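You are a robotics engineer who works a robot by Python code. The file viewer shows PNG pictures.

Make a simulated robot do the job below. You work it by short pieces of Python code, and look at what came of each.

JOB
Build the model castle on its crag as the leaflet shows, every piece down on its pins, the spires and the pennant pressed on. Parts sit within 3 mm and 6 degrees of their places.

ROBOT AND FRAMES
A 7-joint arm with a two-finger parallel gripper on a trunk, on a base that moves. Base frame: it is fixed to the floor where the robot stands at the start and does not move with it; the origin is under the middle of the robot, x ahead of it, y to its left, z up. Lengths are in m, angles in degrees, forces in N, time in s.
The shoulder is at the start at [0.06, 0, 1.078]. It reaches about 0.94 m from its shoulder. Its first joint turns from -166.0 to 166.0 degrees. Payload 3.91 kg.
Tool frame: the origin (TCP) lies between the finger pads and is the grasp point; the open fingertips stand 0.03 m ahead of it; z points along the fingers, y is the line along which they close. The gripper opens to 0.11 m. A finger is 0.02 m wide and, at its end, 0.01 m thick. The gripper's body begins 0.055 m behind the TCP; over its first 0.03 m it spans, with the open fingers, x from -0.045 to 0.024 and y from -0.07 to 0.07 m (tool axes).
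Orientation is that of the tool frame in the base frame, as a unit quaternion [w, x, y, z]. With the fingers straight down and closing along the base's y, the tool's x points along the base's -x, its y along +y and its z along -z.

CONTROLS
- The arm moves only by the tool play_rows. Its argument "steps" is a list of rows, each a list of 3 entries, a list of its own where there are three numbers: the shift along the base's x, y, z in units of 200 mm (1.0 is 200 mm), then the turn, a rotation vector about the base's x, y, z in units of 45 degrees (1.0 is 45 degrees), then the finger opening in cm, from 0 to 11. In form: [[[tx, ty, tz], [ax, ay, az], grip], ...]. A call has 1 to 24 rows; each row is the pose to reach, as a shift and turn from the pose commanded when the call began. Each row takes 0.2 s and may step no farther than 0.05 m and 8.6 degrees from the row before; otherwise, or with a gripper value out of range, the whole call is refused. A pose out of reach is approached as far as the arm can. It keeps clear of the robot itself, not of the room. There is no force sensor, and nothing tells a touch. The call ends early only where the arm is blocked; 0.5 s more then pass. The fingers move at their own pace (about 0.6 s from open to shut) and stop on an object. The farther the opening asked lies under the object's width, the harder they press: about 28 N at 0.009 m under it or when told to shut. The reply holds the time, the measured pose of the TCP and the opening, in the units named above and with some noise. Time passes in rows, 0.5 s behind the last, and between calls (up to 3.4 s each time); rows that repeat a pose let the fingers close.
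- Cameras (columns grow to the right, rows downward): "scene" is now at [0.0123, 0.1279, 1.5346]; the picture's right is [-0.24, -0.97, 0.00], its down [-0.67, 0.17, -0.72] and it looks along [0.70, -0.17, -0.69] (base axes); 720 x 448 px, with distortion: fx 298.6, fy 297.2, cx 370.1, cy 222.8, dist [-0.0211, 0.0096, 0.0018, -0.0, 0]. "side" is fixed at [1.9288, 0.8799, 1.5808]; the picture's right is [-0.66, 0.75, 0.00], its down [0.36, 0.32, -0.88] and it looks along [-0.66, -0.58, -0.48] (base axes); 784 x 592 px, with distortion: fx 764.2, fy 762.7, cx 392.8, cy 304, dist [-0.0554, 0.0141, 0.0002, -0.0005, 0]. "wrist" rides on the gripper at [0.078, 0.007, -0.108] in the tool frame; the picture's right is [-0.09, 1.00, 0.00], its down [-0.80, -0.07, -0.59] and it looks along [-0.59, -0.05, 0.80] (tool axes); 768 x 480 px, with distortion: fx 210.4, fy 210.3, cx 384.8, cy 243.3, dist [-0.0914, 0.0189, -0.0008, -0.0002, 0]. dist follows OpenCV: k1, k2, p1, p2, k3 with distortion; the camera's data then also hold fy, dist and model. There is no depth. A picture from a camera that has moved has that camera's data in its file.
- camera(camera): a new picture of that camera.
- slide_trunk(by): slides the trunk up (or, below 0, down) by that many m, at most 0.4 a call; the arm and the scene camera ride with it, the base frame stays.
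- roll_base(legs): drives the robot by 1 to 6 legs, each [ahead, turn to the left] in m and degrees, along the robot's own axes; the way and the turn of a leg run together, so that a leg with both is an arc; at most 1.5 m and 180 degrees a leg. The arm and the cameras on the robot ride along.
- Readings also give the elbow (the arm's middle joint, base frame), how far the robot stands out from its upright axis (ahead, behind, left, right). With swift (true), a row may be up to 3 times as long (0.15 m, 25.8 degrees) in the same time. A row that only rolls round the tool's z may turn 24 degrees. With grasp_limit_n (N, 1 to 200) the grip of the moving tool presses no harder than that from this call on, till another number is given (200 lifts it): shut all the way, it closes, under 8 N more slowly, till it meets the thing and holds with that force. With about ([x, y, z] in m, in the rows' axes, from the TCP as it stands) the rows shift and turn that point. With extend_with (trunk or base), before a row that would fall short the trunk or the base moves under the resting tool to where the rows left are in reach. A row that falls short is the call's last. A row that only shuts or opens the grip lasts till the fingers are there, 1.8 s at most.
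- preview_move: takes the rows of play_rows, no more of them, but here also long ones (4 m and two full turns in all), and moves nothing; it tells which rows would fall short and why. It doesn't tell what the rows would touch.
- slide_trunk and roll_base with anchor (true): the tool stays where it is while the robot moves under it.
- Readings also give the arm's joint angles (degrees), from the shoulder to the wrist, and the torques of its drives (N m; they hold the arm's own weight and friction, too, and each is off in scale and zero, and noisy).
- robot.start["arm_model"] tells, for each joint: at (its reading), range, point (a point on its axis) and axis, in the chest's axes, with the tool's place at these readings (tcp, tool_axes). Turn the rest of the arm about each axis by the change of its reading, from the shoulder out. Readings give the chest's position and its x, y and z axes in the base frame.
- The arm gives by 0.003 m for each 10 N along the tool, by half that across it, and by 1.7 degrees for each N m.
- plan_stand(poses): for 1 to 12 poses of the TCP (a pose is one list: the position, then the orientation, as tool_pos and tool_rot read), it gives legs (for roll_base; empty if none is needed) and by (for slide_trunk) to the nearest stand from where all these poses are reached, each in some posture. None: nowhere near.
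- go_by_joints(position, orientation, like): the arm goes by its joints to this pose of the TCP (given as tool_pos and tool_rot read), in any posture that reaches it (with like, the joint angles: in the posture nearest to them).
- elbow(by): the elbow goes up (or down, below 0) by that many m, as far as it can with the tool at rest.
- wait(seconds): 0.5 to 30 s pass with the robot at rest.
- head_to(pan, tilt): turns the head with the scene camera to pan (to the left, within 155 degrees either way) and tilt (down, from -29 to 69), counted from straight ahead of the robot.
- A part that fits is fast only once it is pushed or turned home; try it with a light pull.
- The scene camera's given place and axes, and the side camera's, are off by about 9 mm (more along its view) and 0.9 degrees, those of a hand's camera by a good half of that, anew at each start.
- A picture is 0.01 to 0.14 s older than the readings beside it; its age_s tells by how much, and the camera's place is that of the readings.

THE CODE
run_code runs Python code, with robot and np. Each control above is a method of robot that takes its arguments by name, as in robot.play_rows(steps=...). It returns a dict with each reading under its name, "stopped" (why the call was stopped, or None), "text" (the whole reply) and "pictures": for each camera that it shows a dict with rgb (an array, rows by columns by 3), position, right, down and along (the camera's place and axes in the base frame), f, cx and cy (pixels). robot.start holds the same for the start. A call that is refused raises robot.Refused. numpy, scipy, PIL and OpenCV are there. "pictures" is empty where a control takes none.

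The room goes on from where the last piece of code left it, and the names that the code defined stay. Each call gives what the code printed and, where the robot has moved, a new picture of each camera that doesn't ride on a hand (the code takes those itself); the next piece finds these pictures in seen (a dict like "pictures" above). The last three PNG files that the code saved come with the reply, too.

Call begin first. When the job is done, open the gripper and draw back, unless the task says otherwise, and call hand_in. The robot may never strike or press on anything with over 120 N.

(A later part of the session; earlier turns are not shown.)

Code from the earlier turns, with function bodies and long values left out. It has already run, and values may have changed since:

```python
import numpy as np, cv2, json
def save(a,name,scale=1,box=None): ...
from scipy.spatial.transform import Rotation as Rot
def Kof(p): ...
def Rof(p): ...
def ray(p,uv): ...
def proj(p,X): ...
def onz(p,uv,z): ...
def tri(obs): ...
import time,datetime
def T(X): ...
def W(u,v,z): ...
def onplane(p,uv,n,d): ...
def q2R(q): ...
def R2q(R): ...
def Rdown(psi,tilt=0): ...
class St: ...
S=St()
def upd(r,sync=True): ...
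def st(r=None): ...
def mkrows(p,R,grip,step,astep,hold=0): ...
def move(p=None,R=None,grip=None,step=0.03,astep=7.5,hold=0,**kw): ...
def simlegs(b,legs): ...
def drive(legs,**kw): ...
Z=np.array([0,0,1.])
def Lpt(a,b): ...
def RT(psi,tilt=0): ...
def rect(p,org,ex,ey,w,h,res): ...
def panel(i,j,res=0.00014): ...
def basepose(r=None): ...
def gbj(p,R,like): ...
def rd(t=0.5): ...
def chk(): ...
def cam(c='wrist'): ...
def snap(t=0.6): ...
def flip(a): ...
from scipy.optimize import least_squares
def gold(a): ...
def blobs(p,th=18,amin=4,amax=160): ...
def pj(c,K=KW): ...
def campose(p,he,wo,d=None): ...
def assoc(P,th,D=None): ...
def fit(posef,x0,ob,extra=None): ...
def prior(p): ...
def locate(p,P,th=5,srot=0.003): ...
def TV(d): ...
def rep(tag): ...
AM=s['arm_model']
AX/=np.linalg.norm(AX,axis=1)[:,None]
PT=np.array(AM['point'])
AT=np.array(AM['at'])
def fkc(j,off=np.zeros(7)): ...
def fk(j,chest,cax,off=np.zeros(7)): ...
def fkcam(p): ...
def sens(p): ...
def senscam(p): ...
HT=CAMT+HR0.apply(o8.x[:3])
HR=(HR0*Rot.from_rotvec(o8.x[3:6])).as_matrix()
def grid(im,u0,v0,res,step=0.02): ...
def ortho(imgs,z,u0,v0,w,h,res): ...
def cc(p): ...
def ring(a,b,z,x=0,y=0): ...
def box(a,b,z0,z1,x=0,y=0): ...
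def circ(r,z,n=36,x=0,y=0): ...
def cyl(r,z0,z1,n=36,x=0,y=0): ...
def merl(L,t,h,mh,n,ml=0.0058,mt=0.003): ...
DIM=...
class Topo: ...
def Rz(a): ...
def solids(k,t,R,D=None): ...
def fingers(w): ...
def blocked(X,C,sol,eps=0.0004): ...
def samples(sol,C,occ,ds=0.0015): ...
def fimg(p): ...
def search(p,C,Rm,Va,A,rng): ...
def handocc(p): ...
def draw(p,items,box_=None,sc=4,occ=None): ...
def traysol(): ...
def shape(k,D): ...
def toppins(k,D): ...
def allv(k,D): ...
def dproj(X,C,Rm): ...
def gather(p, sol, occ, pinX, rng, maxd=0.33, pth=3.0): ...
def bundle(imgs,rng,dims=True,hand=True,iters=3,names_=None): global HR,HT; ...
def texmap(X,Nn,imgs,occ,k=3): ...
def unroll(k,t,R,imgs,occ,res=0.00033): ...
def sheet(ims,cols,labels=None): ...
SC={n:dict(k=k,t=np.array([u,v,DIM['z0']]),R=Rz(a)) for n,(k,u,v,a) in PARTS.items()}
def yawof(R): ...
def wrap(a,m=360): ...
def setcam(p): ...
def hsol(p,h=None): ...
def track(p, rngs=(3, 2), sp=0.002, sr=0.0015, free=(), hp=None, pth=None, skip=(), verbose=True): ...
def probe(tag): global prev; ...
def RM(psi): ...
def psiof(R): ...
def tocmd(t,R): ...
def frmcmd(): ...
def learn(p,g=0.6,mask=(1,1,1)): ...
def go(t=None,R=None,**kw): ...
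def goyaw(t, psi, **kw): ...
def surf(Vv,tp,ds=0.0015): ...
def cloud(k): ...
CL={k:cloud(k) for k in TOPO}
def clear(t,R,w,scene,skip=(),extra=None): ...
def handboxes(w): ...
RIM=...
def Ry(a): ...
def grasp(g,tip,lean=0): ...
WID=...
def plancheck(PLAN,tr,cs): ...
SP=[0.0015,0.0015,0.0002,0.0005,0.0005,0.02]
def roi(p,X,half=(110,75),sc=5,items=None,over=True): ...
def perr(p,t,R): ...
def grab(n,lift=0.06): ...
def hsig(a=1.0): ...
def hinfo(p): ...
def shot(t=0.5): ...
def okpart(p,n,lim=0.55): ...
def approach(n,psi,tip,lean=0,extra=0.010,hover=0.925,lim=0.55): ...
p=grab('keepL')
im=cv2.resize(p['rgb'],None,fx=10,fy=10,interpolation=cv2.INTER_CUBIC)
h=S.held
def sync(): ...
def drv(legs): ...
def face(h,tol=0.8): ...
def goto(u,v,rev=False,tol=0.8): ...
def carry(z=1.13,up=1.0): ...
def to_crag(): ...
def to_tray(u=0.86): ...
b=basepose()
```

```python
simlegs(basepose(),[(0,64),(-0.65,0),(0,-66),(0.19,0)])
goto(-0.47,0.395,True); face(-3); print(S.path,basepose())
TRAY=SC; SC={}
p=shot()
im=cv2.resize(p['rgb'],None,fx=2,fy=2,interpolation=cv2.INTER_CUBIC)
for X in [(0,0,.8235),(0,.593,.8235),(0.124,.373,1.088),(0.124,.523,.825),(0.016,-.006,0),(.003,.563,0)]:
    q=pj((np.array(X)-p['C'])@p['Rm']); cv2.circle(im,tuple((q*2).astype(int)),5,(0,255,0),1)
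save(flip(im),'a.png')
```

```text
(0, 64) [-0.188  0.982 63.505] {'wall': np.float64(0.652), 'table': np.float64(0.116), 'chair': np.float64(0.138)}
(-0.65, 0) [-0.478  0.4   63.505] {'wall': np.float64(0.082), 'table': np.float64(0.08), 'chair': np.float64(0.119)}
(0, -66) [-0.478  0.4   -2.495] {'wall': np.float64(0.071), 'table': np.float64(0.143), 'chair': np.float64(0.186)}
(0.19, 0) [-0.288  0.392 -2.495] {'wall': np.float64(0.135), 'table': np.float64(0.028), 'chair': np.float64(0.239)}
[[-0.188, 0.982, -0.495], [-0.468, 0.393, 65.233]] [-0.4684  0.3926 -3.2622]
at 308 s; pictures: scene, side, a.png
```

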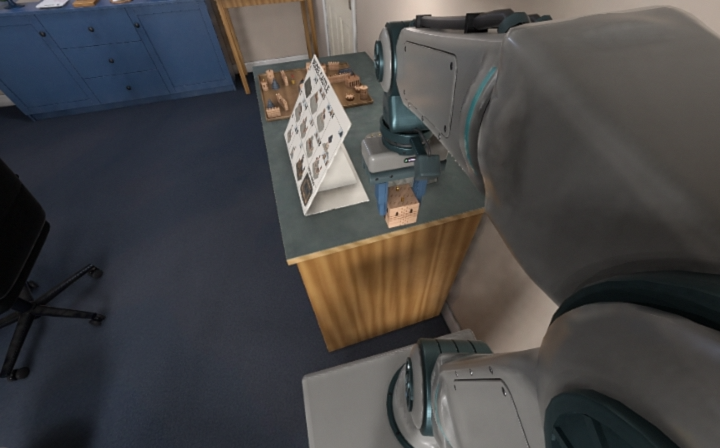

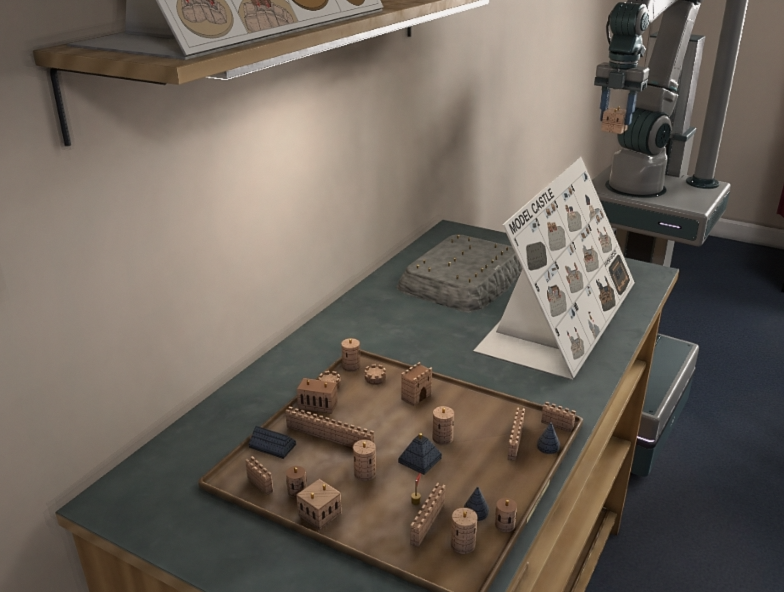

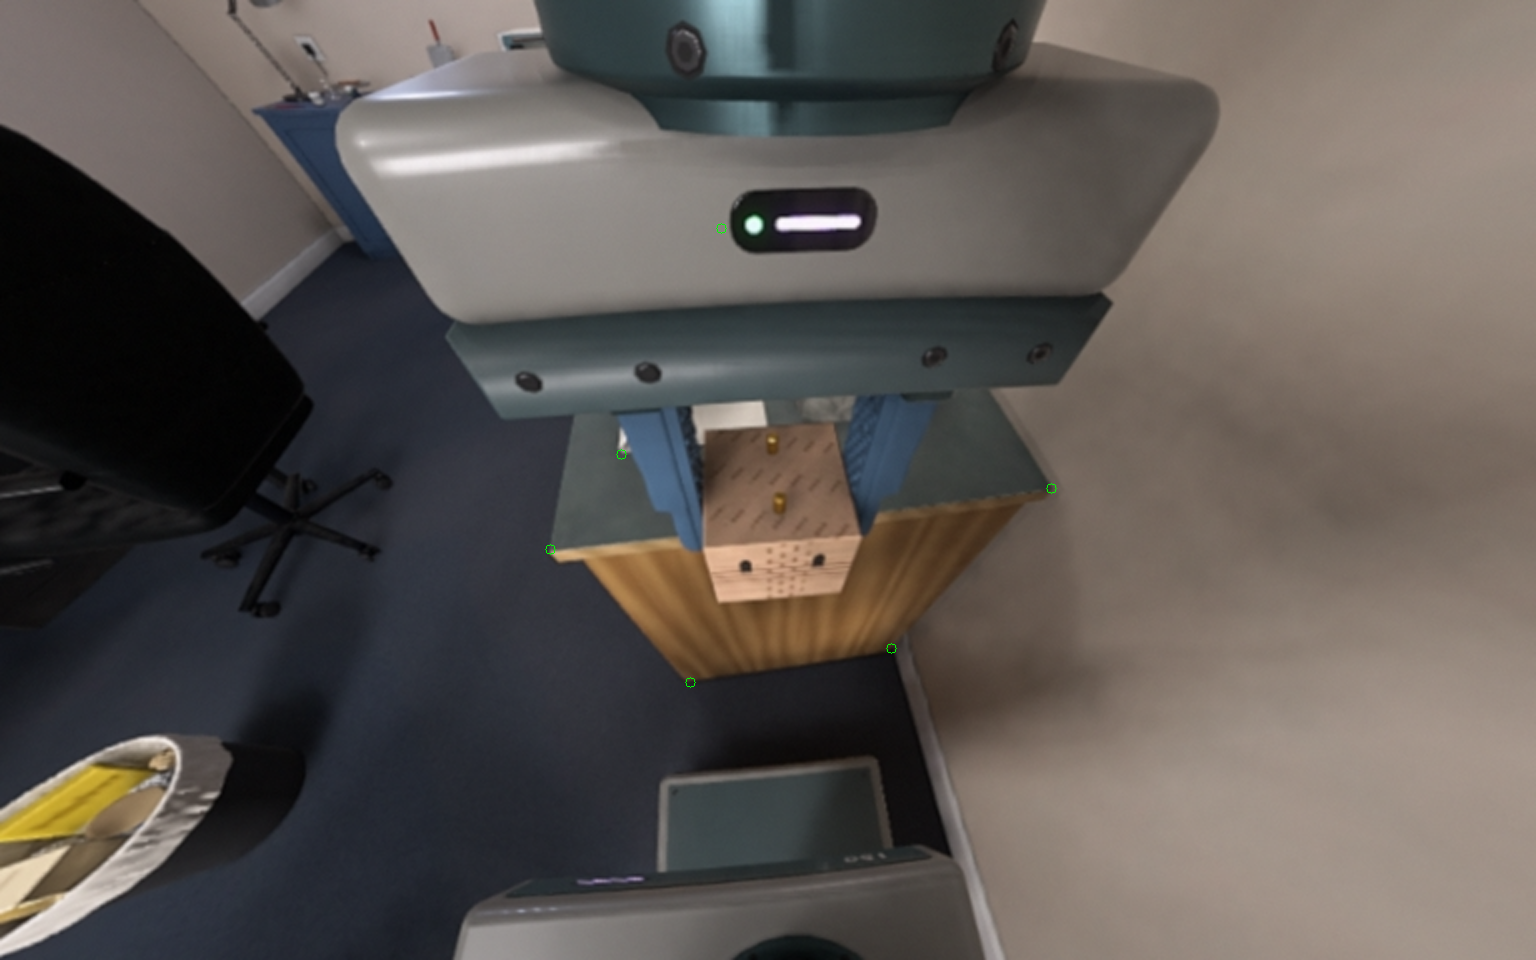

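```python
def links(r=None):
    r=r or S.r; j=r['joint angles']; R=np.eye(3);t=np.zeros(3);pts=[]
    for i in range(7):
        pts.append(R@PT[i]+t); Ri=Rot.from_rotvec(AX[i]*np.radians(j[i]-AT[i])).as_matrix(); t=t+R@(PT[i]-Ri@PT[i]); R=R@Ri
    pts.append(R@np.array(AM['tcp'])+t)
    return T(np.array(r['chest position'])+np.array(pts)@np.array(r['chest axes']))
def room():
    L=links(); X=np.vstack([np.linspace(L[a],L[b],20) for a,b in((1,3),(3,5),(5,6))])
    q=abs(X-[0.59,0.09,1.40])-[0.48,0.115,0.025]; sh=np.linalg.norm(np.maximum(q,0),axis=1).min()
    q=abs(X-[0.335,0.45,0.955])-[0.215,0.08,0.135]; lf=np.linalg.norm(np.maximum(q,0),axis=1).min()
    return 'axis-dist shelf %.3f leaflet %.3f wall %.3f'%(sh,lf,X[:,1].min()+0.01)
drv([(0.178,0)]); print(basepose()); S.psi=basepose()[2]
goyaw([0.06,0.22,1.08],-2); print(room())
CR=[]
for u,v,z,ps in [(0.27,0.19,1.02,-2),(0.24,0.14,0.975,-2),(0.34,0.135,0.975,-2),(0.40,0.185,0.975,-2),(0.34,0.24,0.975,-2),(0.25,0.24,0.975,-2),(0.28,0.18,0.96,-2),(0.24,0.16,0.975,-50),(0.33,0.14,0.975,-80),(0.24,0.14,0.975,-80),(0.31,0.22,0.975,40),(0.33,0.235,0.975,80),(0.24,0.235,0.975,80),(0.31,0.175,0.975,-2)]:
    goyaw([u,v,z],ps,step=0.02); CR.append(shot()); print((u,v,z,ps),room(),S.r['joint angles'])
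save(np.vstack([flip(CR[i]['rgb'])[190:480,130:640] for i in (3,6)]),'a.png',3)
```

```text
[-0.2937  0.3814 -3.1294]
axis-dist shelf 0.104 leaflet 0.206 wall 0.228
(0.27, 0.19, 1.02, -2) axis-dist shelf 0.103 leaflet 0.193 wall 0.198 [18.3, 26.4, 1.1, 87.7, -0.6, 66.0, -17.9]
(0.24, 0.14, 0.975, -2) axis-dist shelf 0.116 leaflet 0.227 wall 0.150 [23.5, 27.9, 0.0, 93.5, -0.1, 58.7, -24.4]
(0.34, 0.135, 0.975, -2) axis-dist shelf 0.131 leaflet 0.208 wall 0.144 [20.1, 41.9, 0.3, 68.8, -0.3, 69.5, -20.6]
(0.4, 0.185, 0.975, -2) axis-dist shelf 0.167 leaflet 0.161 wall 0.194 [14.2, 49.6, 0.6, 54.3, -0.5, 76.2, -14.5]
(0.34, 0.24, 0.975, -2) axis-dist shelf 0.143 leaflet 0.133 wall 0.248 [11.1, 36.4, 0.8, 78.6, -0.6, 65.2, -11.0]
(0.25, 0.24, 0.975, -2) axis-dist shelf 0.136 leaflet 0.132 wall 0.250 [13.2, 24.1, 0.5, 99.1, -0.3, 57.0, -13.5]
(0.28, 0.18, 0.96, -2) axis-dist shelf 0.125 leaflet 0.191 wall 0.189 [17.7, 31.9, -0.4, 89.1, 0.1, 59.1, -19.0]
(0.24, 0.16, 0.975, -50) axis-dist shelf 0.120 leaflet 0.211 wall 0.170 [13.1, 27.0, -11.4, 95.4, 6.2, 58.2, 20.2]
(0.33, 0.14, 0.975, -80) axis-dist shelf 0.139 leaflet 0.192 wall 0.150 [10.0, 41.2, -16.8, 71.7, 12.0, 68.9, 49.3]
(0.24, 0.14, 0.975, -80) axis-dist shelf 0.119 leaflet 0.217 wall 0.149 [10.3, 29.0, -18.3, 93.1, 10.4, 59.6, 45.2]
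(0.31, 0.22, 0.975, 40) axis-dist shelf 0.127 leaflet 0.151 wall 0.230 [19.2, 33.3, 9.1, 84.7, -5.6, 62.4, -52.2]
(0.33, 0.235, 0.975, 80) axis-dist shelf 0.129 leaflet 0.136 wall 0.245 [22.4, 36.6, 17.8, 80.2, -11.7, 65.2, -85.7]
(0.24, 0.235, 0.975, 80) axis-dist shelf 0.128 leaflet 0.136 wall 0.246 [28.3, 23.9, 18.8, 101.1, -9.1, 56.7, -89.3]
(0.31, 0.175, 0.975, -2) axis-dist shelf 0.124 leaflet 0.196 wall 0.185 [17.3, 35.2, -0.1, 80.8, 0.2, 64.1, -18.6]
at 344 s; pictures: scene, side, a.png
```

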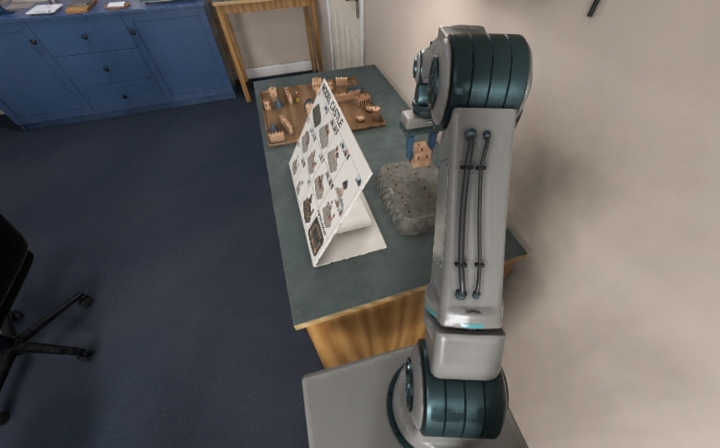

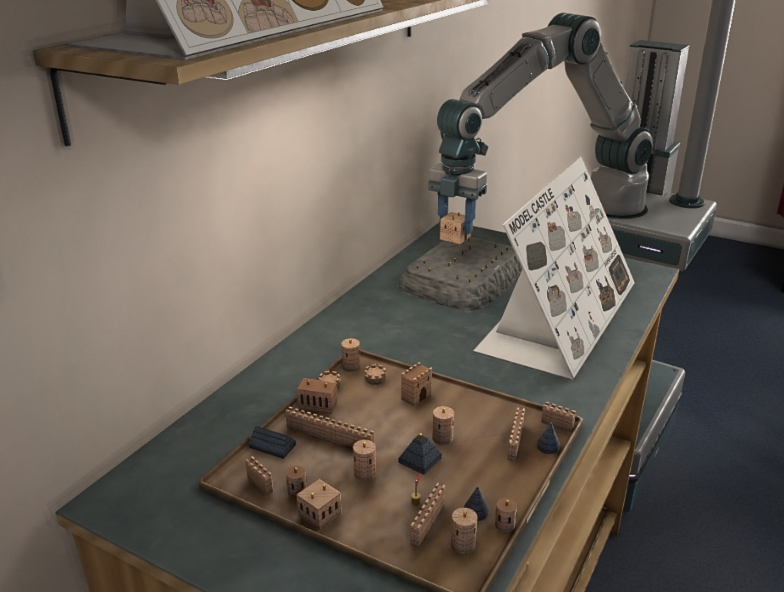

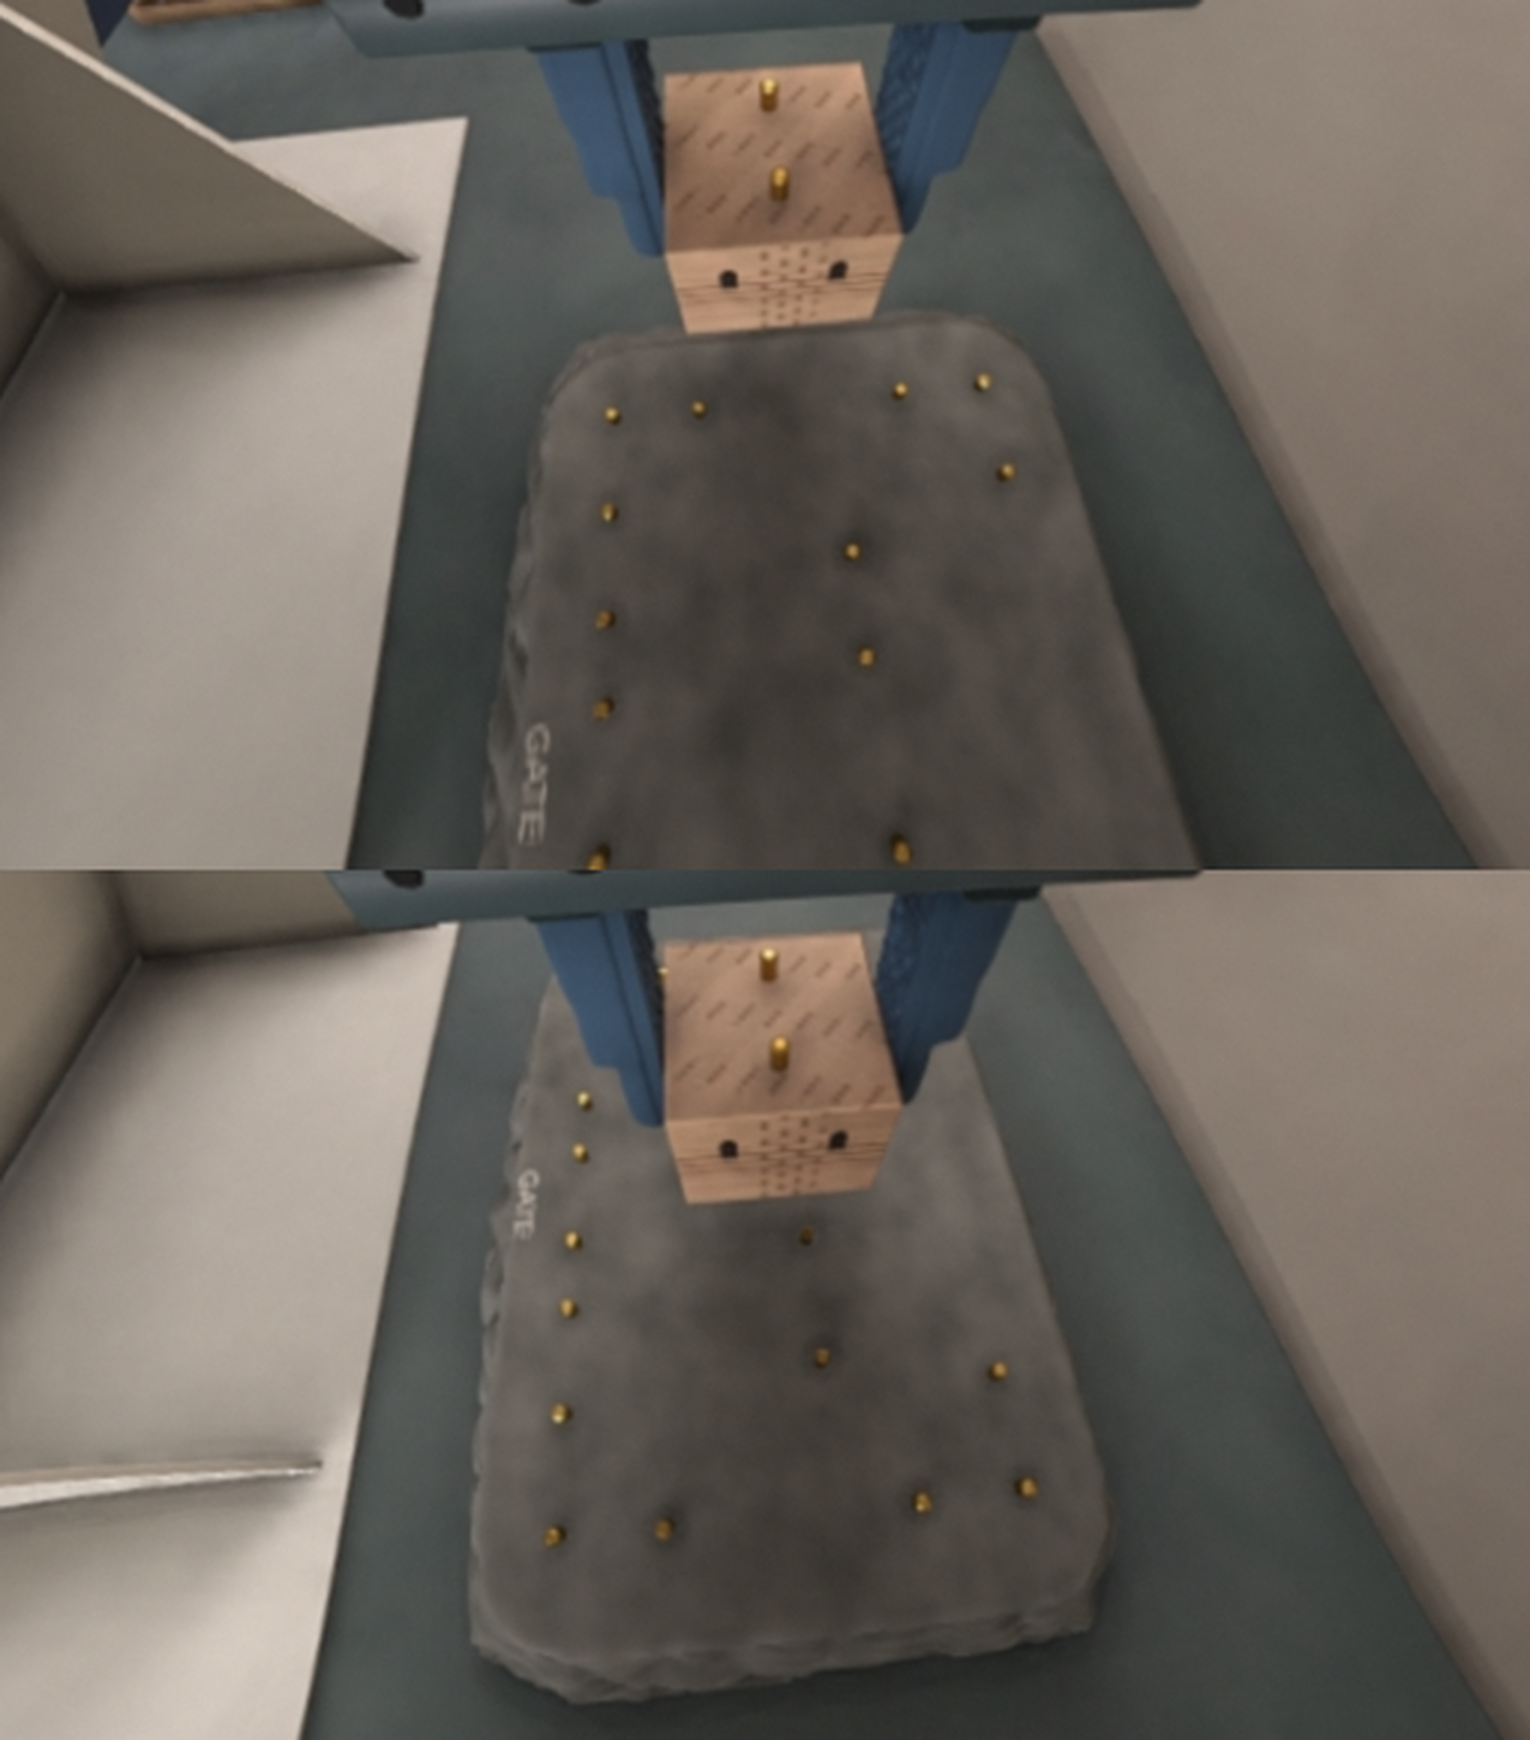

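```python
PN=dict(tBL=(-.092,.062),tBR=(.092,.062),tFL=(-.092,-.062),tFR=(.092,-.062),b1=(-.0645,.062),b2=(.0645,.062),l1=(-.092,.034),l2=(-.092,-.034),r1=(.092,.034),r2=(.092,-.034),k1=(-.042,.011),k2=(-.018,.011),h1=(.022,.011),h2=(.060,.011),f1=(-.064,-.062),f2=(-.034,-.062),g1=(-.015,-.062),g2=(.015,-.062),f3=(.034,-.062),f4=(.064,-.062))
Q=np.array([[*v,0] for v in PN.values()]); CT=np.array([0.279,0.185,0.874]); CY=177.7
for p in CR: p['bl']=blobs(p,10)
def cassoc(X,th):
    ob=[]
    for i,p in enumerate(CR):
        uv=pj((X-p['C'])@p['Rm']); vis=~blocked(X,p['C'],handocc(p)+hsol(p),-0.003)
        for k in range(len(X)):
            d=np.linalg.norm(p['bl'][:,:2]-uv[k],axis=1); j=d.argmin()
            if vis[k] and d[j]<th and 20<uv[k,0]<748 and 8<uv[k,1]<300: ob.append((i,k,*p['bl'][j,:2]))
    return np.array(ob)
X=Q@Rz(CY).T+CT
for p in CR: setcam(p)
base_=[(p['tcp'].copy(),p['Rt'].copy()) for p in CR]
for th in(12,5,2.5):
    ob=cassoc(X,th); I=ob[:,0].astype(int);Kk=ob[:,1].astype(int)
    def res(x):
        Xp=np.c_[x[:40].reshape(-1,2),np.full(20,x[40])]; d=x[41:].reshape(-1,6)
        Rt=Rot.from_rotvec(d[:,3:]).as_matrix()@np.array([b[1] for b in base_]); C=np.array([b[0] for b in base_])+d[:,:3]+Rt@HT; Rm=Rt@HR
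        return np.r_[(pj(np.einsum('ni,nij->nj',Xp[Kk]-C[I],Rm[I]))-ob[:,2:]).ravel()/0.3,(d/([0.0005]*3+[0.0012]*3)).ravel()]
    o=least_squares(res,np.r_[X[:,:2].ravel(),X[0,2],np.zeros(6*len(CR))],loss='soft_l1',x_scale=0.001)
    X=np.c_[o.x[:40].reshape(-1,2),np.full(20,o.x[40])]; d=o.x[41:].reshape(-1,6)
    for p,b,dd in zip(CR,base_,d): p['tcp']=b[0]+dd[:3];p['Rt']=Rot.from_rotvec(dd[3:]).as_matrix()@b[1];p['C']=p['tcp']+p['Rt']@HT;p['Rm']=p['Rt']@HR
    print(th,len(ob),'px rms',np.sqrt(np.mean(o.fun[:2*len(ob)]**2))*0.3,'z',X[0,2],'pose sd',d[:,:3].std(0)*1000,np.degrees(d[:,3:].mean(0)))
per=[0,1,2,3,4,5,6,7,8,9]; CT=X[:4].mean(0)
a=X[:,:2]-X[:,:2].mean(0);b=Q[:,:2]-Q[:,:2].mean(0); CY=np.degrees(np.arctan2((b[:,0]*a[:,1]-b[:,1]*a[:,0]).sum(),(a*b).sum()))
print(CT,CY); L=(X-CT)@Rz(CY)*1000
for n,l,k in zip(PN,L,range(20)): print(n,l[:2].round(2),(Kk==k).sum())
```

```text
12 182 px rms 0.18223146707614124 z 0.8716446650557785 pose sd [0.2796 0.2275 0.3363] [-0.0014  0.0054 -0.0003]
5 179 px rms 0.18323359345318269 z 0.8716582980608485 pose sd [0.279  0.2273 0.3399] [-0.001   0.0053  0.0001]
2.5 179 px rms 0.18323359345651785 z 0.8716582980456721 pose sd [0.279  0.2273 0.3399] [-0.001   0.0053  0.0001]
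[0.2775 0.1823 0.8717] 177.80301505704378
tBL [-91.71  62.37] 6
tBR [92.08 61.49] 8
tFL [-92.27 -61.6 ] 6
tFR [ 91.9  -62.25] 10
b1 [-63.47  62.25] 6
b2 [63.58 61.69] 8
l1 [-91.91  33.86] 7
l2 [-92.23 -33.06] 7
r1 [92.01 33.02] 10
r2 [ 91.88 -33.81] 11
k1 [-47.05  10.31] 8
k2 [-20.95  10.11] 9
h1 [19.02 11.98] 10
h2 [54.88 11.77] 13
f1 [-63.63 -61.72] 7
f2 [-35.55 -61.89] 9
g1 [-15.15 -61.86] 10
g2 [ 14.89 -61.97] 11
f3 [ 35.42 -62.08] 11
f4 [ 63.51 -62.19] 12
at 344 s; pictures: none, as the robot has not moved
```

```python
PN.update(b1=(-.0635,.062),b2=(.0635,.062),l1=(-.092,.0335),l2=(-.092,-.0335),r1=(.092,.0335),r2=(.092,-.0335),k1=(-.047,.010),k2=(-.021,.010),h1=(.019,.012),h2=(.055,.012),f1=(-.0635,-.062),f2=(-.0355,-.062),f3=(.0355,-.062),f4=(.0635,-.062))
Q=np.array([[*v,0] for v in PN.values()])
a=X[:,:2]-X[:,:2].mean(0);b=Q[:,:2]-Q[:,:2].mean(0); CY=np.degrees(np.arctan2((b[:,0]*a[:,1]-b[:,1]*a[:,0]).sum(),(a*b).sum())); CT=(X-Q@Rz(CY).T).mean(0)
print(CY,CT,np.abs(X-(Q@Rz(CY).T+CT)).max()*1000)
CPINS=Q@Rz(CY).T+CT; CT[2]-=DIM['pz']; S.pins=CPINS
CASTLE=SC
def slot(x,y,z=0,yaw=0): return CT+Rz(CY)@[x,y,z],Rz(CY+yaw)
def partpose(p): h=S.held; return p['tcp']+p['Rt']@h['t'],p['Rt']@h['R']
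def handfor(t,R):
    h=S.held; Rt=R@h['R'].T; return t-Rt@h['t'],Rt
def reg(p):
    s0=Rz(S.a)@p['t0']+S.d; S.d=S.d+(p['tcp']-s0)*0.8
def serr(p,t,R):
    a,b=partpose(p); return Rz(CY).T@(a-t)*1000,Rz(CY).T@np.degrees(Rot.from_matrix(b@R.T).as_rotvec())
def look(t,R,tag,rngs=(2.5,2),hs=0.4,free=()):
    p=track(shot(),rngs,hp=hsig(hs),verbose=False,free=free); e,er=serr(p,t,R); S.last=p
    print(tag,'part-slot',e.round(2),'rot',er.round(2),'held',(S.held['t']*1000).round(1),p['q'].get('held'),'n',sum(v[0] for k,v in p['q'].items() if k!='held'),'sd',(p['sd'][:3]*1000).round(2),'d',(p['dx'][:3]*1000).round(1)); return p,e,er
def hover(t,R,psi,zsafe=None,h0=0.028,tol=0.35,hgap=0.011):
    th,Rh=handfor(t,R); zs=zsafe or th[2]+0.06
    if abs(frmcmd()[0][0])<0.12: goyaw([0.08,0.23,max(zs,1.06)],psi if abs(psi)<30 else np.sign(psi)*30)
    goyaw([th[0],th[1],zs],psi,step=0.025); go([th[0],th[1],zs],Rh); print(room(),S.r['joint angles'])
    p,e,er=look(t,R,'high',(5,3,2),0.6); reg(p); learn(p,0.9)
    th,Rh=handfor(t,R); print('clear',clear(th,Rh,WID[S.held['k']]+0.005,SC))
    go(th+[0,0,h0+0.015],Rh,step=0.008); p,e,er=look(t,R,'mid'); learn(p,0.7)
    th,Rh=handfor(t,R); go(th+[0,0,hgap+0.004],Rh,step=0.004); p,e,er=look(t,R,'low'); learn(p,0.7)
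    return align(t,R,tol,hgap)
def align(t,R,tol=0.35,hgap=0.011):
    L=CL[S.held['k']][:,0].max()
    for i in range(8):
        th,Rh=handfor(t,R)
        if i and np.linalg.norm(tocmd(th+[0,0,hgap],Rh)[0]-S.p)<0.0012: hgap=hgap+(0.0013 if hgap<0.0115 else -0.0013)
        go(th+[0,0,hgap],Rh,step=0.002); p,e,er=look(t,R,'align')
        if np.hypot(*e[:2])<tol+0.02*i and abs(np.radians(er[2]))*L*1000<0.3+0.02*i: learn(p,0.4); break
        learn(p,0.6)
    return p
tS,RS=slot(-.034,.010)
p=hover(tS,RS,-2)
save(roi(p,tS+[0,0,0.02],(130,90),4),'a.png')
```

```text
177.60882869338093 [0.2775 0.1823 0.8717] 0.22159135920743478
axis-dist shelf 0.124 leaflet 0.201 wall 0.180 [17.7, 35.5, -0.2, 80.5, 0.3, 64.1, -18.6]
high part-slot [ 0.92 -0.07 59.79] rot [-0.11 -0.4  -0.23] held [-0.6  0.4 48.6] (163, 0.14) n 22 sd [0.18 0.2  0.25] d [ 0.1 -0.5  0.3]
clear []
mid part-slot [-0.71 -0.86 42.89] rot [ 0.06 -0.03 -0.26] held [-0.5  0.4 48.6] (163, 0.11) n 26 sd [0.14 0.17 0.21] d [-0.1 -0.1  0. ]
low part-slot [ 1.08  0.58 15.11] rot [ 0.05 -0.05  0.21] held [-0.4  0.4 48.6] (163, 0.12) n 20 sd [0.11 0.13 0.19] d [-0.7  0.6 -0.8]
align part-slot [-0.06  0.86 11.22] rot [ 0.02 -0.03  0.2 ] held [-0.4  0.4 48.6] (163, 0.15) n 22 sd [0.1  0.12 0.17] d [-0.2  0.1 -0.1]
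align part-slot [-0.3   0.68 13.08] rot [ 0.04 -0.12 -0.27] held [-0.4  0.4 48.5] (163, 0.12) n 20 sd [0.11 0.13 0.18] d [-0.1 -0.  -0.1]
align part-slot [ 0.8  -0.1  11.03] rot [ 0.07 -0.12 -0.32] held [-0.4  0.4 48.6] (163, 0.15) n 20 sd [0.1  0.13 0.18] d [-0.   0.7 -0.2]
align part-slot [ 0.28 -0.05 12.75] rot [0.18 0.35 0.15] held [-0.4  0.4 48.5] (163, 0.13) n 20 sd [0.1  0.13 0.19] d [-0.3  0.1 -0.4]
at 354 s; pictures: scene, side, a.png
```

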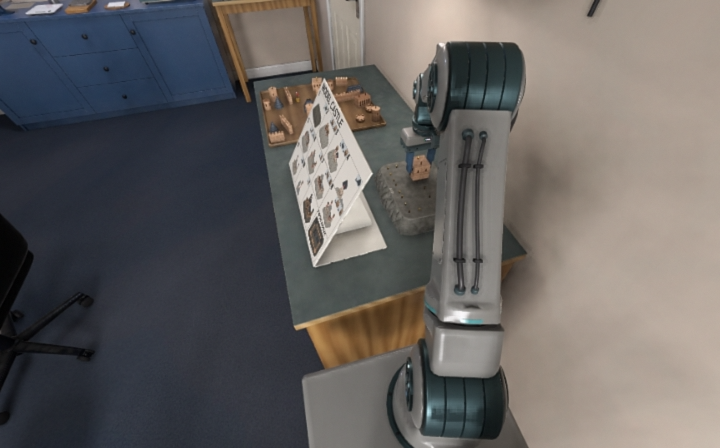

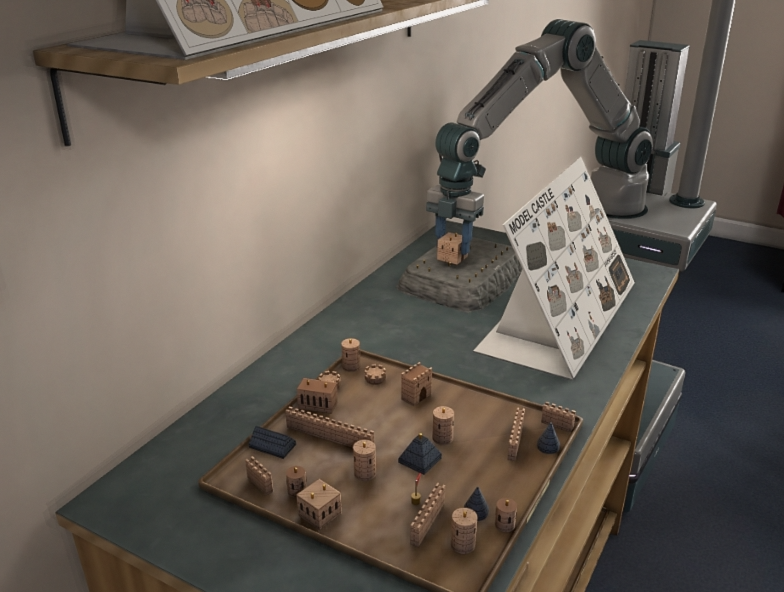

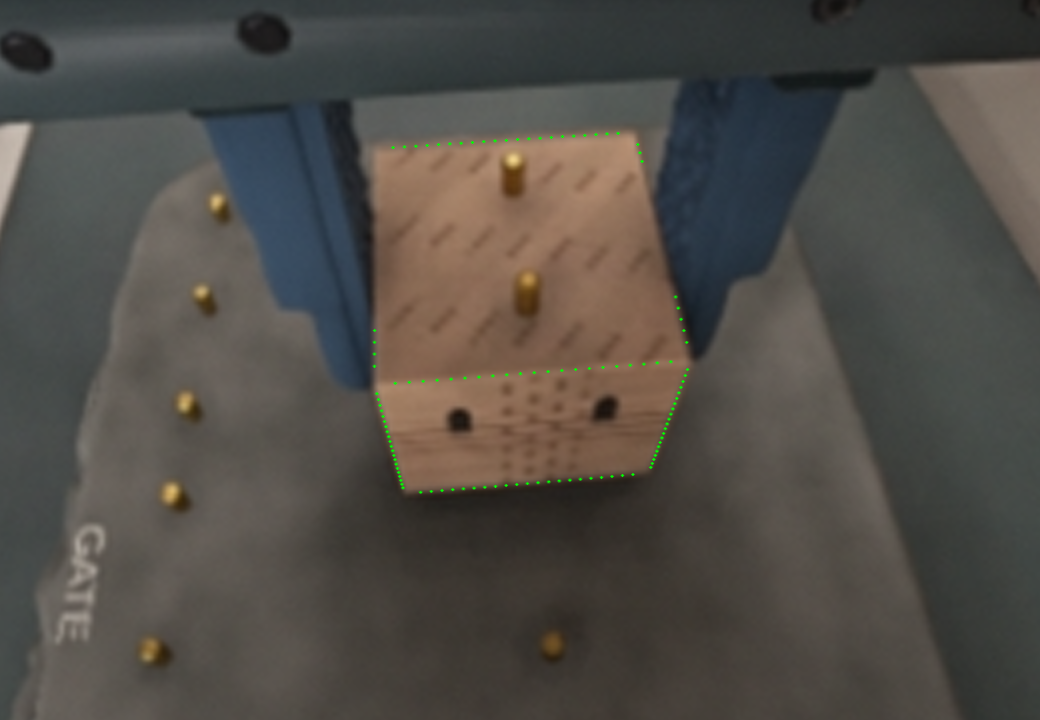

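```python
def lower(t,R,levels=(0.005,0.001,-0.002),lag=1.8):
    th,Rh=handfor(t,R)
    for z in levels:
        go(th+[0,0,z],Rh,step=0.0015); p,e,er=look(t,R,'z%.1f'%(z*1000),hs=0.7); print('    tq',S.r['joint torques'])
        if e[2]>max(z*1000,0)+lag: print('NOT FOLLOWING'); return False
    return True
ok=lower(tS,RS); p=S.last
save(roi(p,tS+[0,0,0.02],(130,90),4),'a.png')
```

```text
z5.0 part-slot [ 0.13 -0.23  4.12] rot [-0.03  0.2  -0.05] held [-0.4  0.4 48.6] (163, 0.15) n 18 sd [0.1  0.12 0.19] d [ 0.4  0.3 -0.2]
    tq [-1.29, -21.24, 1.89, -7.9, 0.45, 0.42, -0.02]
z1.0 part-slot [-0.14 -0.26  1.25] rot [-0.01  0.56 -0.01] held [-0.4  0.4 48.6] (164, 0.14) n 18 sd [0.09 0.12 0.18] d [-0.3 -0.2 -0.2]
    tq [-1.62, -20.6, 1.65, -7.36, 0.45, 0.45, 0.02]
z-2.0 part-slot [ 0.02 -0.39 -0.27] rot [0.05 0.42 0.05] held [-0.5  0.4 48.5] (165, 0.16) n 18 sd [0.09 0.11 0.18] d [0.1 0.1 0. ]
    tq [-1.41, -18.53, 1.44, -6.75, 0.48, 0.07, -0.02]
at 358 s; pictures: scene, side, a.png
```

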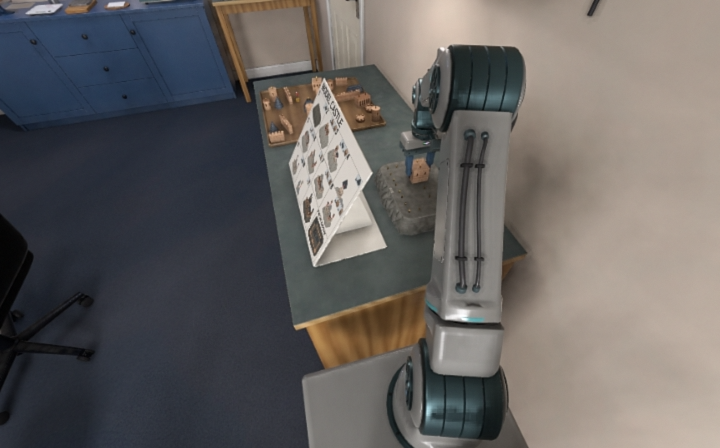

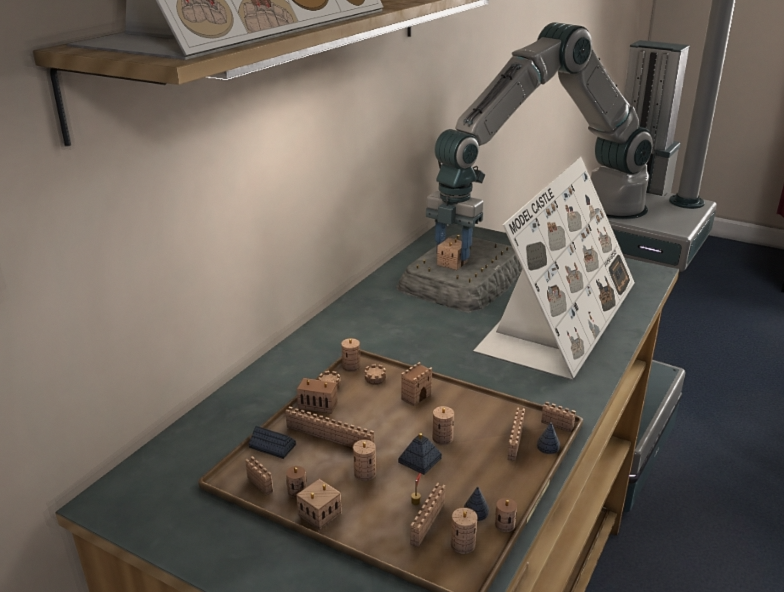

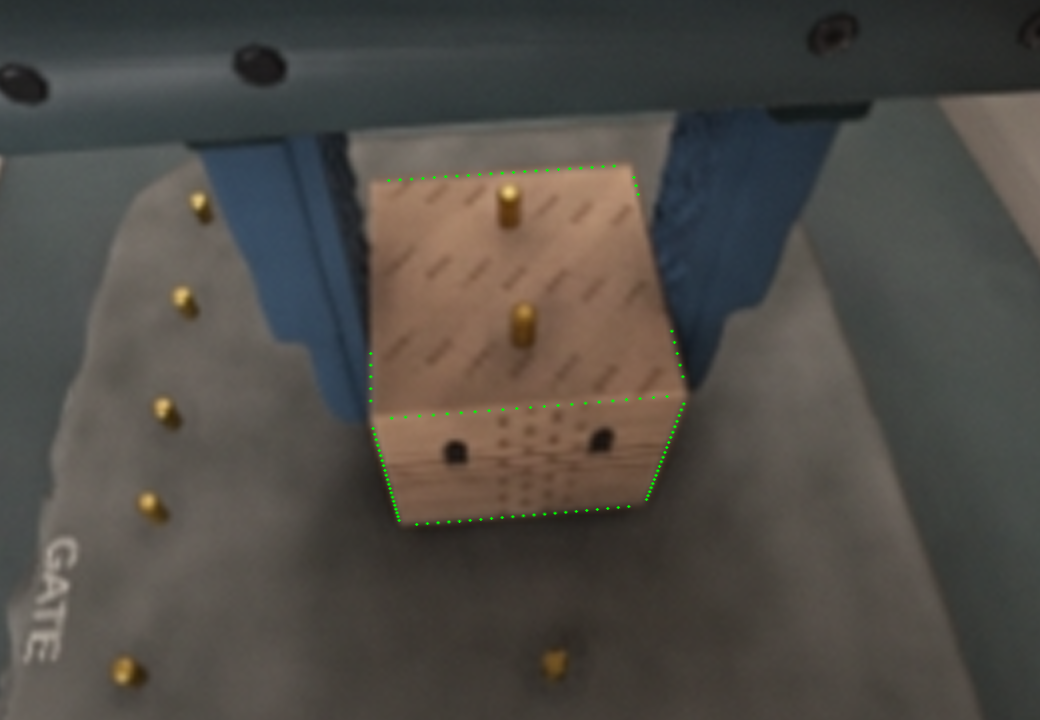

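```python
def release(t,R,extra=0.006,up=0.06,relax=-0.0005):
    th,Rh=handfor(t,R); h=S.held; n=h['n']
    go(th+[0,0,relax],Rh,step=0.002); go(grip=(WID[h['k']]+extra)*100,hold=2)
    SC[n]=dict(k=h['k'],t=t.copy(),R=R.copy(),slot=(t.copy(),R.copy())); S.held=None
    go(th+[0,0,0.012],step=0.002); go(th+[0,0,up],step=0.006)
    return measure(n)
def measure(n,p=None):
    rnd=SC[n]['k'] in('tower','turret','spire','flag'); t,R=SC[n]['slot']
    p=track(p or shot(),(3,2,2),free={n:[0.0015,0.0015,0.0015,0.01,0.01,1e-5 if rnd else 0.02]},verbose=False); o=SC[n]; S.last=p
    print('placed',n,(Rz(CY).T@(o['t']-t)*1000).round(2),(Rz(CY).T@np.degrees(Rot.from_matrix(o['R']@R.T).as_rotvec())).round(2),p['q'].get(n),'sd',(p['sd'][6:9]*1000).round(2))
    o['meas']=(o['t'].copy(),o['R'].copy()); o['t']=np.r_[(o['t'][:2]+t[:2])/2,t[2]]; o['R']=Rz(yawof(R)+wrap(yawof(o['R'])-yawof(R))*0.7); return p
lower(tS,RS,(-0.004,))
p=release(tS,RS)
save(roi(p,tS+[0,0,0.02],(130,90),4),'a.png')
```

```text
z-4.0 part-slot [ 0.06 -0.35 -0.53] rot [ 0.1  -0.16  0.08] held [-0.5  0.4 48.5] (165, 0.15) n 18 sd [0.09 0.12 0.18] d [-0.2  0.1 -0.2]
    tq [-1.48, -16.99, 1.42, -5.28, 0.48, 0.03, 0.04]
placed keepL [-0.24 -0.4  -0.11] [0.11 0.2  0.1 ] (205, 0.08) sd [0.22 0.26 0.5 ]
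at 365 s; pictures: scene, side, a.png
```

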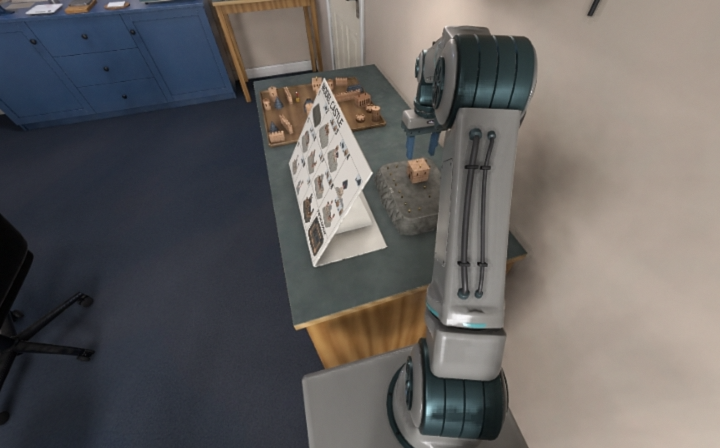

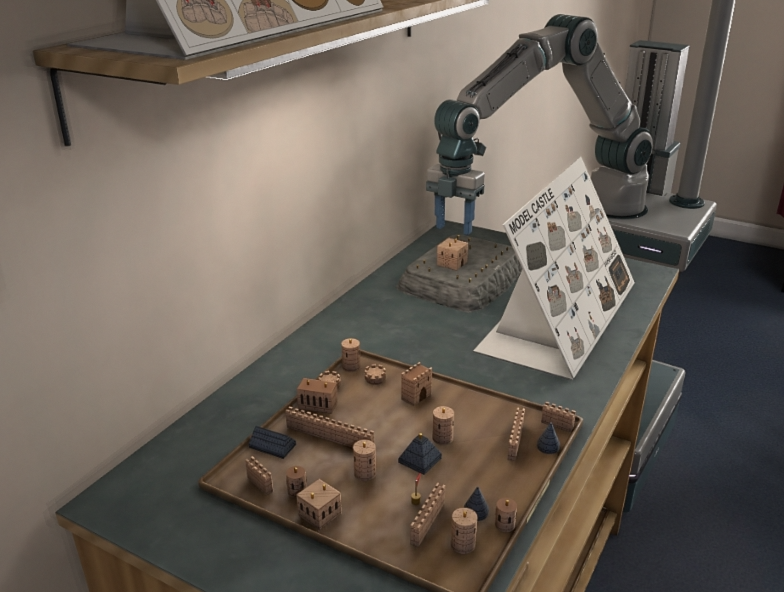

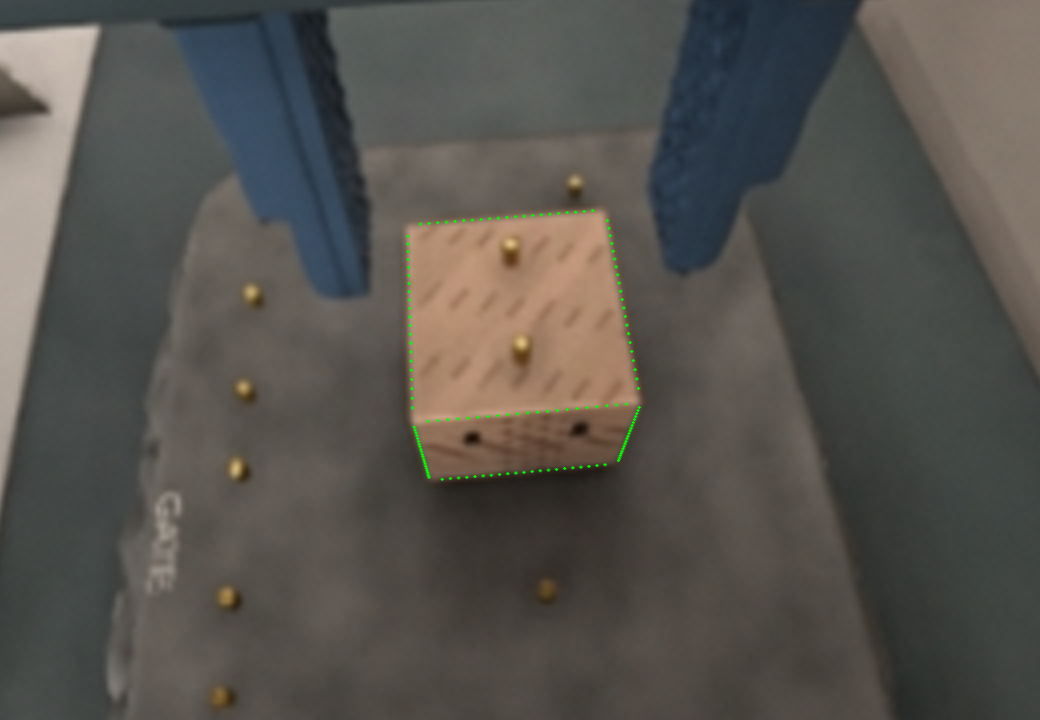

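```python
def room2(tcp,zs):
    b=basepose(); sh=np.array([b[0]+0.06,b[1],zs]); w_=np.array(tcp)+[0,0,0.205]; d=w_-sh; L=np.linalg.norm(d)
    if L>0.73: return -1
    a=np.arccos((0.382**2+L*L-0.352**2)/(2*0.382*L))+np.arcsin(d[2]/L); h=d*[1,1,0]/np.hypot(*d[:2]); el=sh+0.382*(np.cos(a)*h+np.sin(a)*Z)
    X=np.linspace(el,w_,30); q=abs(X-[0.59,0.09,1.405])-[0.48,0.115,0.02]; return round(np.linalg.norm(np.maximum(q,0),axis=1).min(),3)
for tcp in [(0.08,0.23,1.06),(0.08,0.23,1.03),(0.183,0.124,1.02),(0.183,0.124,1.05),(0.367,0.117,1.02),(0.367,0.117,1.05),(0.311,0.171,1.075),(0.24,0.17,1.04),(0.12,0.2,1.06),(0.03,0.33,1.12)]: print(tcp,[room2(tcp,z) for z in(1.007,0.977,0.95)])
```

```text
(0.08, 0.23, 1.06) [np.float64(0.126), np.float64(0.126), np.float64(0.126)]
(0.08, 0.23, 1.03) [np.float64(0.152), np.float64(0.154), np.float64(0.155)]
(0.183, 0.124, 1.02) [np.float64(0.115), np.float64(0.126), np.float64(0.136)]
(0.183, 0.124, 1.05) [np.float64(0.098), np.float64(0.108), np.float64(0.116)]
(0.367, 0.117, 1.02) [np.float64(0.152), np.float64(0.16), np.float64(0.16)]
(0.367, 0.117, 1.05) [np.float64(0.13), np.float64(0.13), np.float64(0.13)]
(0.311, 0.171, 1.075) [np.float64(0.095), np.float64(0.105), np.float64(0.105)]
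(0.24, 0.17, 1.04) [np.float64(0.099), np.float64(0.112), np.float64(0.123)]
(0.12, 0.2, 1.06) [np.float64(0.109), np.float64(0.113), np.float64(0.116)]
(0.03, 0.33, 1.12) [np.float64(0.16), np.float64(0.16), np.float64(0.16)]
at 365 s; pictures: none, as the robot has not moved
```

```python
def leave(zs=1.04):
    t,R=frmcmd(); 
    if t[2]<zs: go([t[0],t[1],zs],step=0.012)
    z=max(zs,t[2]); go([t[0],t[1],z],RM(S.psi))
    goyaw([0.08,0.23,max(z,1.05)],np.clip(S.psi,-30,30),step=0.03); carry()
def to_crag():
    global SC
    S.path=[]; carry(); b=basepose(); drv([((b[1]-0.975),0)])
    goto(-0.17,0.975,True); goto(-0.47,0.395,True); goto(-0.290,0.385); S.psi=basepose()[2]; print(S.path[-2:]); SC=CASTLE; S.pins=CPINS; S.d=S.dc.copy()
def to_tray(u=0.86):
    global SC
    S.dc=S.d.copy(); leave(); S.path=[]; b=basepose(); drv([(-0.465-b[0],0)])
    goto(-0.17,0.975); goto(u,0.975); face(-90,1.5); drv([(basepose()[1]-0.878,0)]); S.psi=basepose()[2]; print(S.path,basepose()); SC=TRAY; S.pins=np.zeros((0,3)); S.d=np.zeros(3)
def survey(u=0.86,v=0.36):
    goyaw([u,v,1.0],-90); p=track(shot(),(5,3,2),sp=0.003); reg(p); learn(p,0.8); print('misfit',{k:v for k,v in p['q'].items() if v[1]>0.5}); return p
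t0=time.time()
to_tray(); survey(); p=approach('hall',-74,(0,0,.016)); print(time.time()-t0)
save(roi(p,SC['hall']['t']+[0,0,.03],sc=4),'a.png')
```

```text
[[-0.171, 0.976, 63.617], [0.869, 0.969, -0.617]] [  0.8682   0.8765 -89.7226]
  trk d [ 0.71 -0.04 -0.05] [ 0.02 -0.01  0.01] n 1893 med 0.25
misfit {'ws2': (69, 0.51)}
clear [('cA', 'tip', np.float64(10.8)), ('rim', 'tip', np.float64(18.2))] part [0.833  0.1794 0.8255] 106.01 (181, 0.17)
above [ 2.3856 -0.0552 38.4048] [-0.1087 -0.2069 -0.2026] (179, 0.25)
at [-0.05 -0.69  0.17] [0.04 0.13 0.12] (178, 0.35)
24.14635181427002
at 406 s; pictures: scene, side, a.png
```

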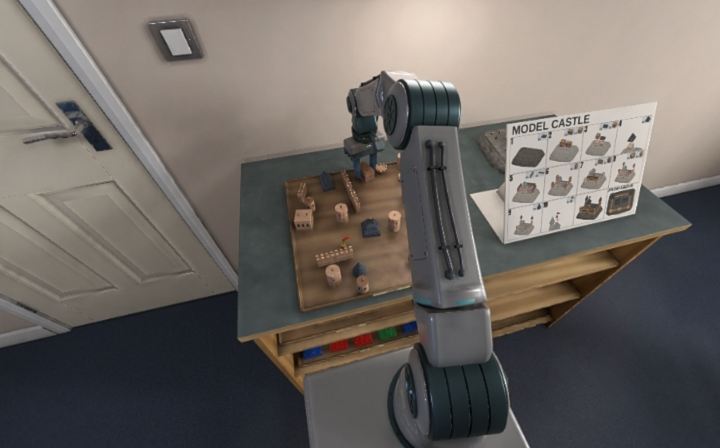

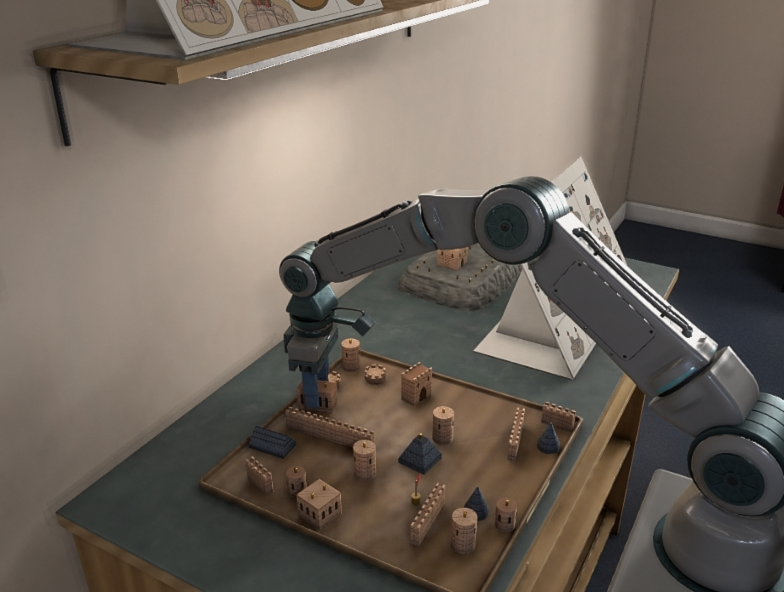

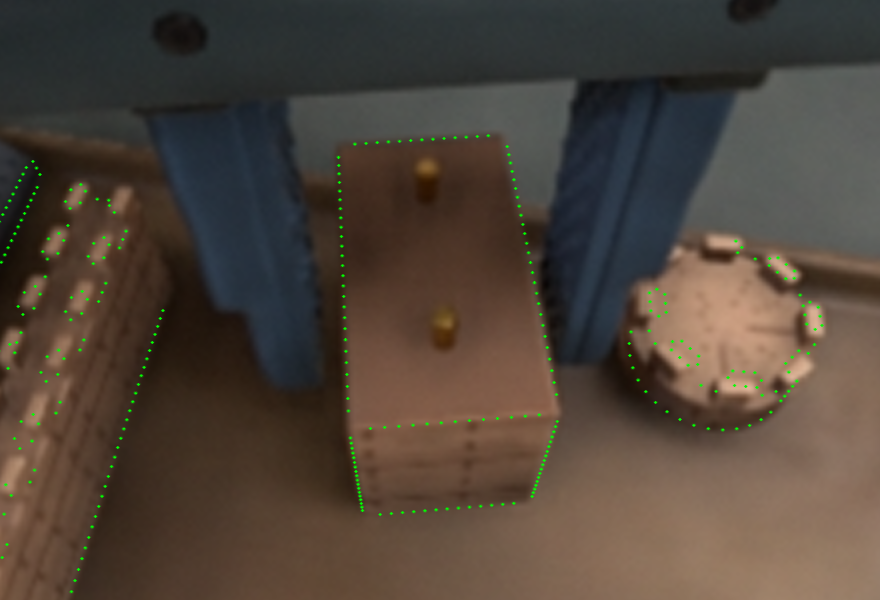

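```python
p=grab('hall'); to_crag()
tS,RS=slot(.037,.012); p=hover(tS,RS,-2)
save(roi(p,tS+[0,0,0.02],(130,90),3),'a.png')
```

```text
width 0.0315
held prior [ 0.5923  0.3313 46.173 ]
  trk d [-0.66 -0.03  0.72] [-0.04 -0.01  0.04] n 1641 med 0.3
held hall [ 0.62  0.13 45.62] ypr [-179.88    0.21    0.02] (131, 0.15) w 0.0315
[[-0.472, 0.39, 63.764], [-0.292, 0.385, -1.451]]
axis-dist shelf 0.123 leaflet 0.200 wall 0.180 [21.2, 26.9, -2.1, 95.7, 1.0, 57.7, -22.5]
high part-slot [-0.45  1.36 59.51] rot [-0.01 -0.27 -0.28] held [ 0.7  0.4 45.6] (136, 0.21) n 14 sd [0.21 0.2  0.47] d [-0.1 -0.7  0.8]
clear [('keepL', 'tip', np.float64(36.4))]
mid part-slot [ 0.93 -0.46 43.58] rot [-0.04 -0.41 -0.32] held [ 0.8  0.5 45.5] (137, 0.2) n 16 sd [0.17 0.17 0.29] d [-0.6 -0.  -0.6]
low part-slot [-0.2  -0.57 14.35] rot [ 0.11 -0.01  0.3 ] held [ 0.9  0.5 45.6] (138, 0.16) n 18 sd [0.12 0.12 0.21] d [-0.6 -0.2 -0.6]
align part-slot [ 0.51 -0.76 11.18] rot [ 0.12 -0.12  0.41] held [ 0.9  0.5 45.6] (138, 0.17) n 20 sd [0.12 0.12 0.22] d [-0.4  0.3 -0.1]
align part-slot [-0.23  0.2  11.57] rot [-0.37 -0.08  0.  ] held [ 1.   0.5 45.6] (138, 0.18) n 18 sd [0.11 0.12 0.21] d [-0.3  0.5 -1. ]
at 450 s; pictures: scene, side, a.png
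```

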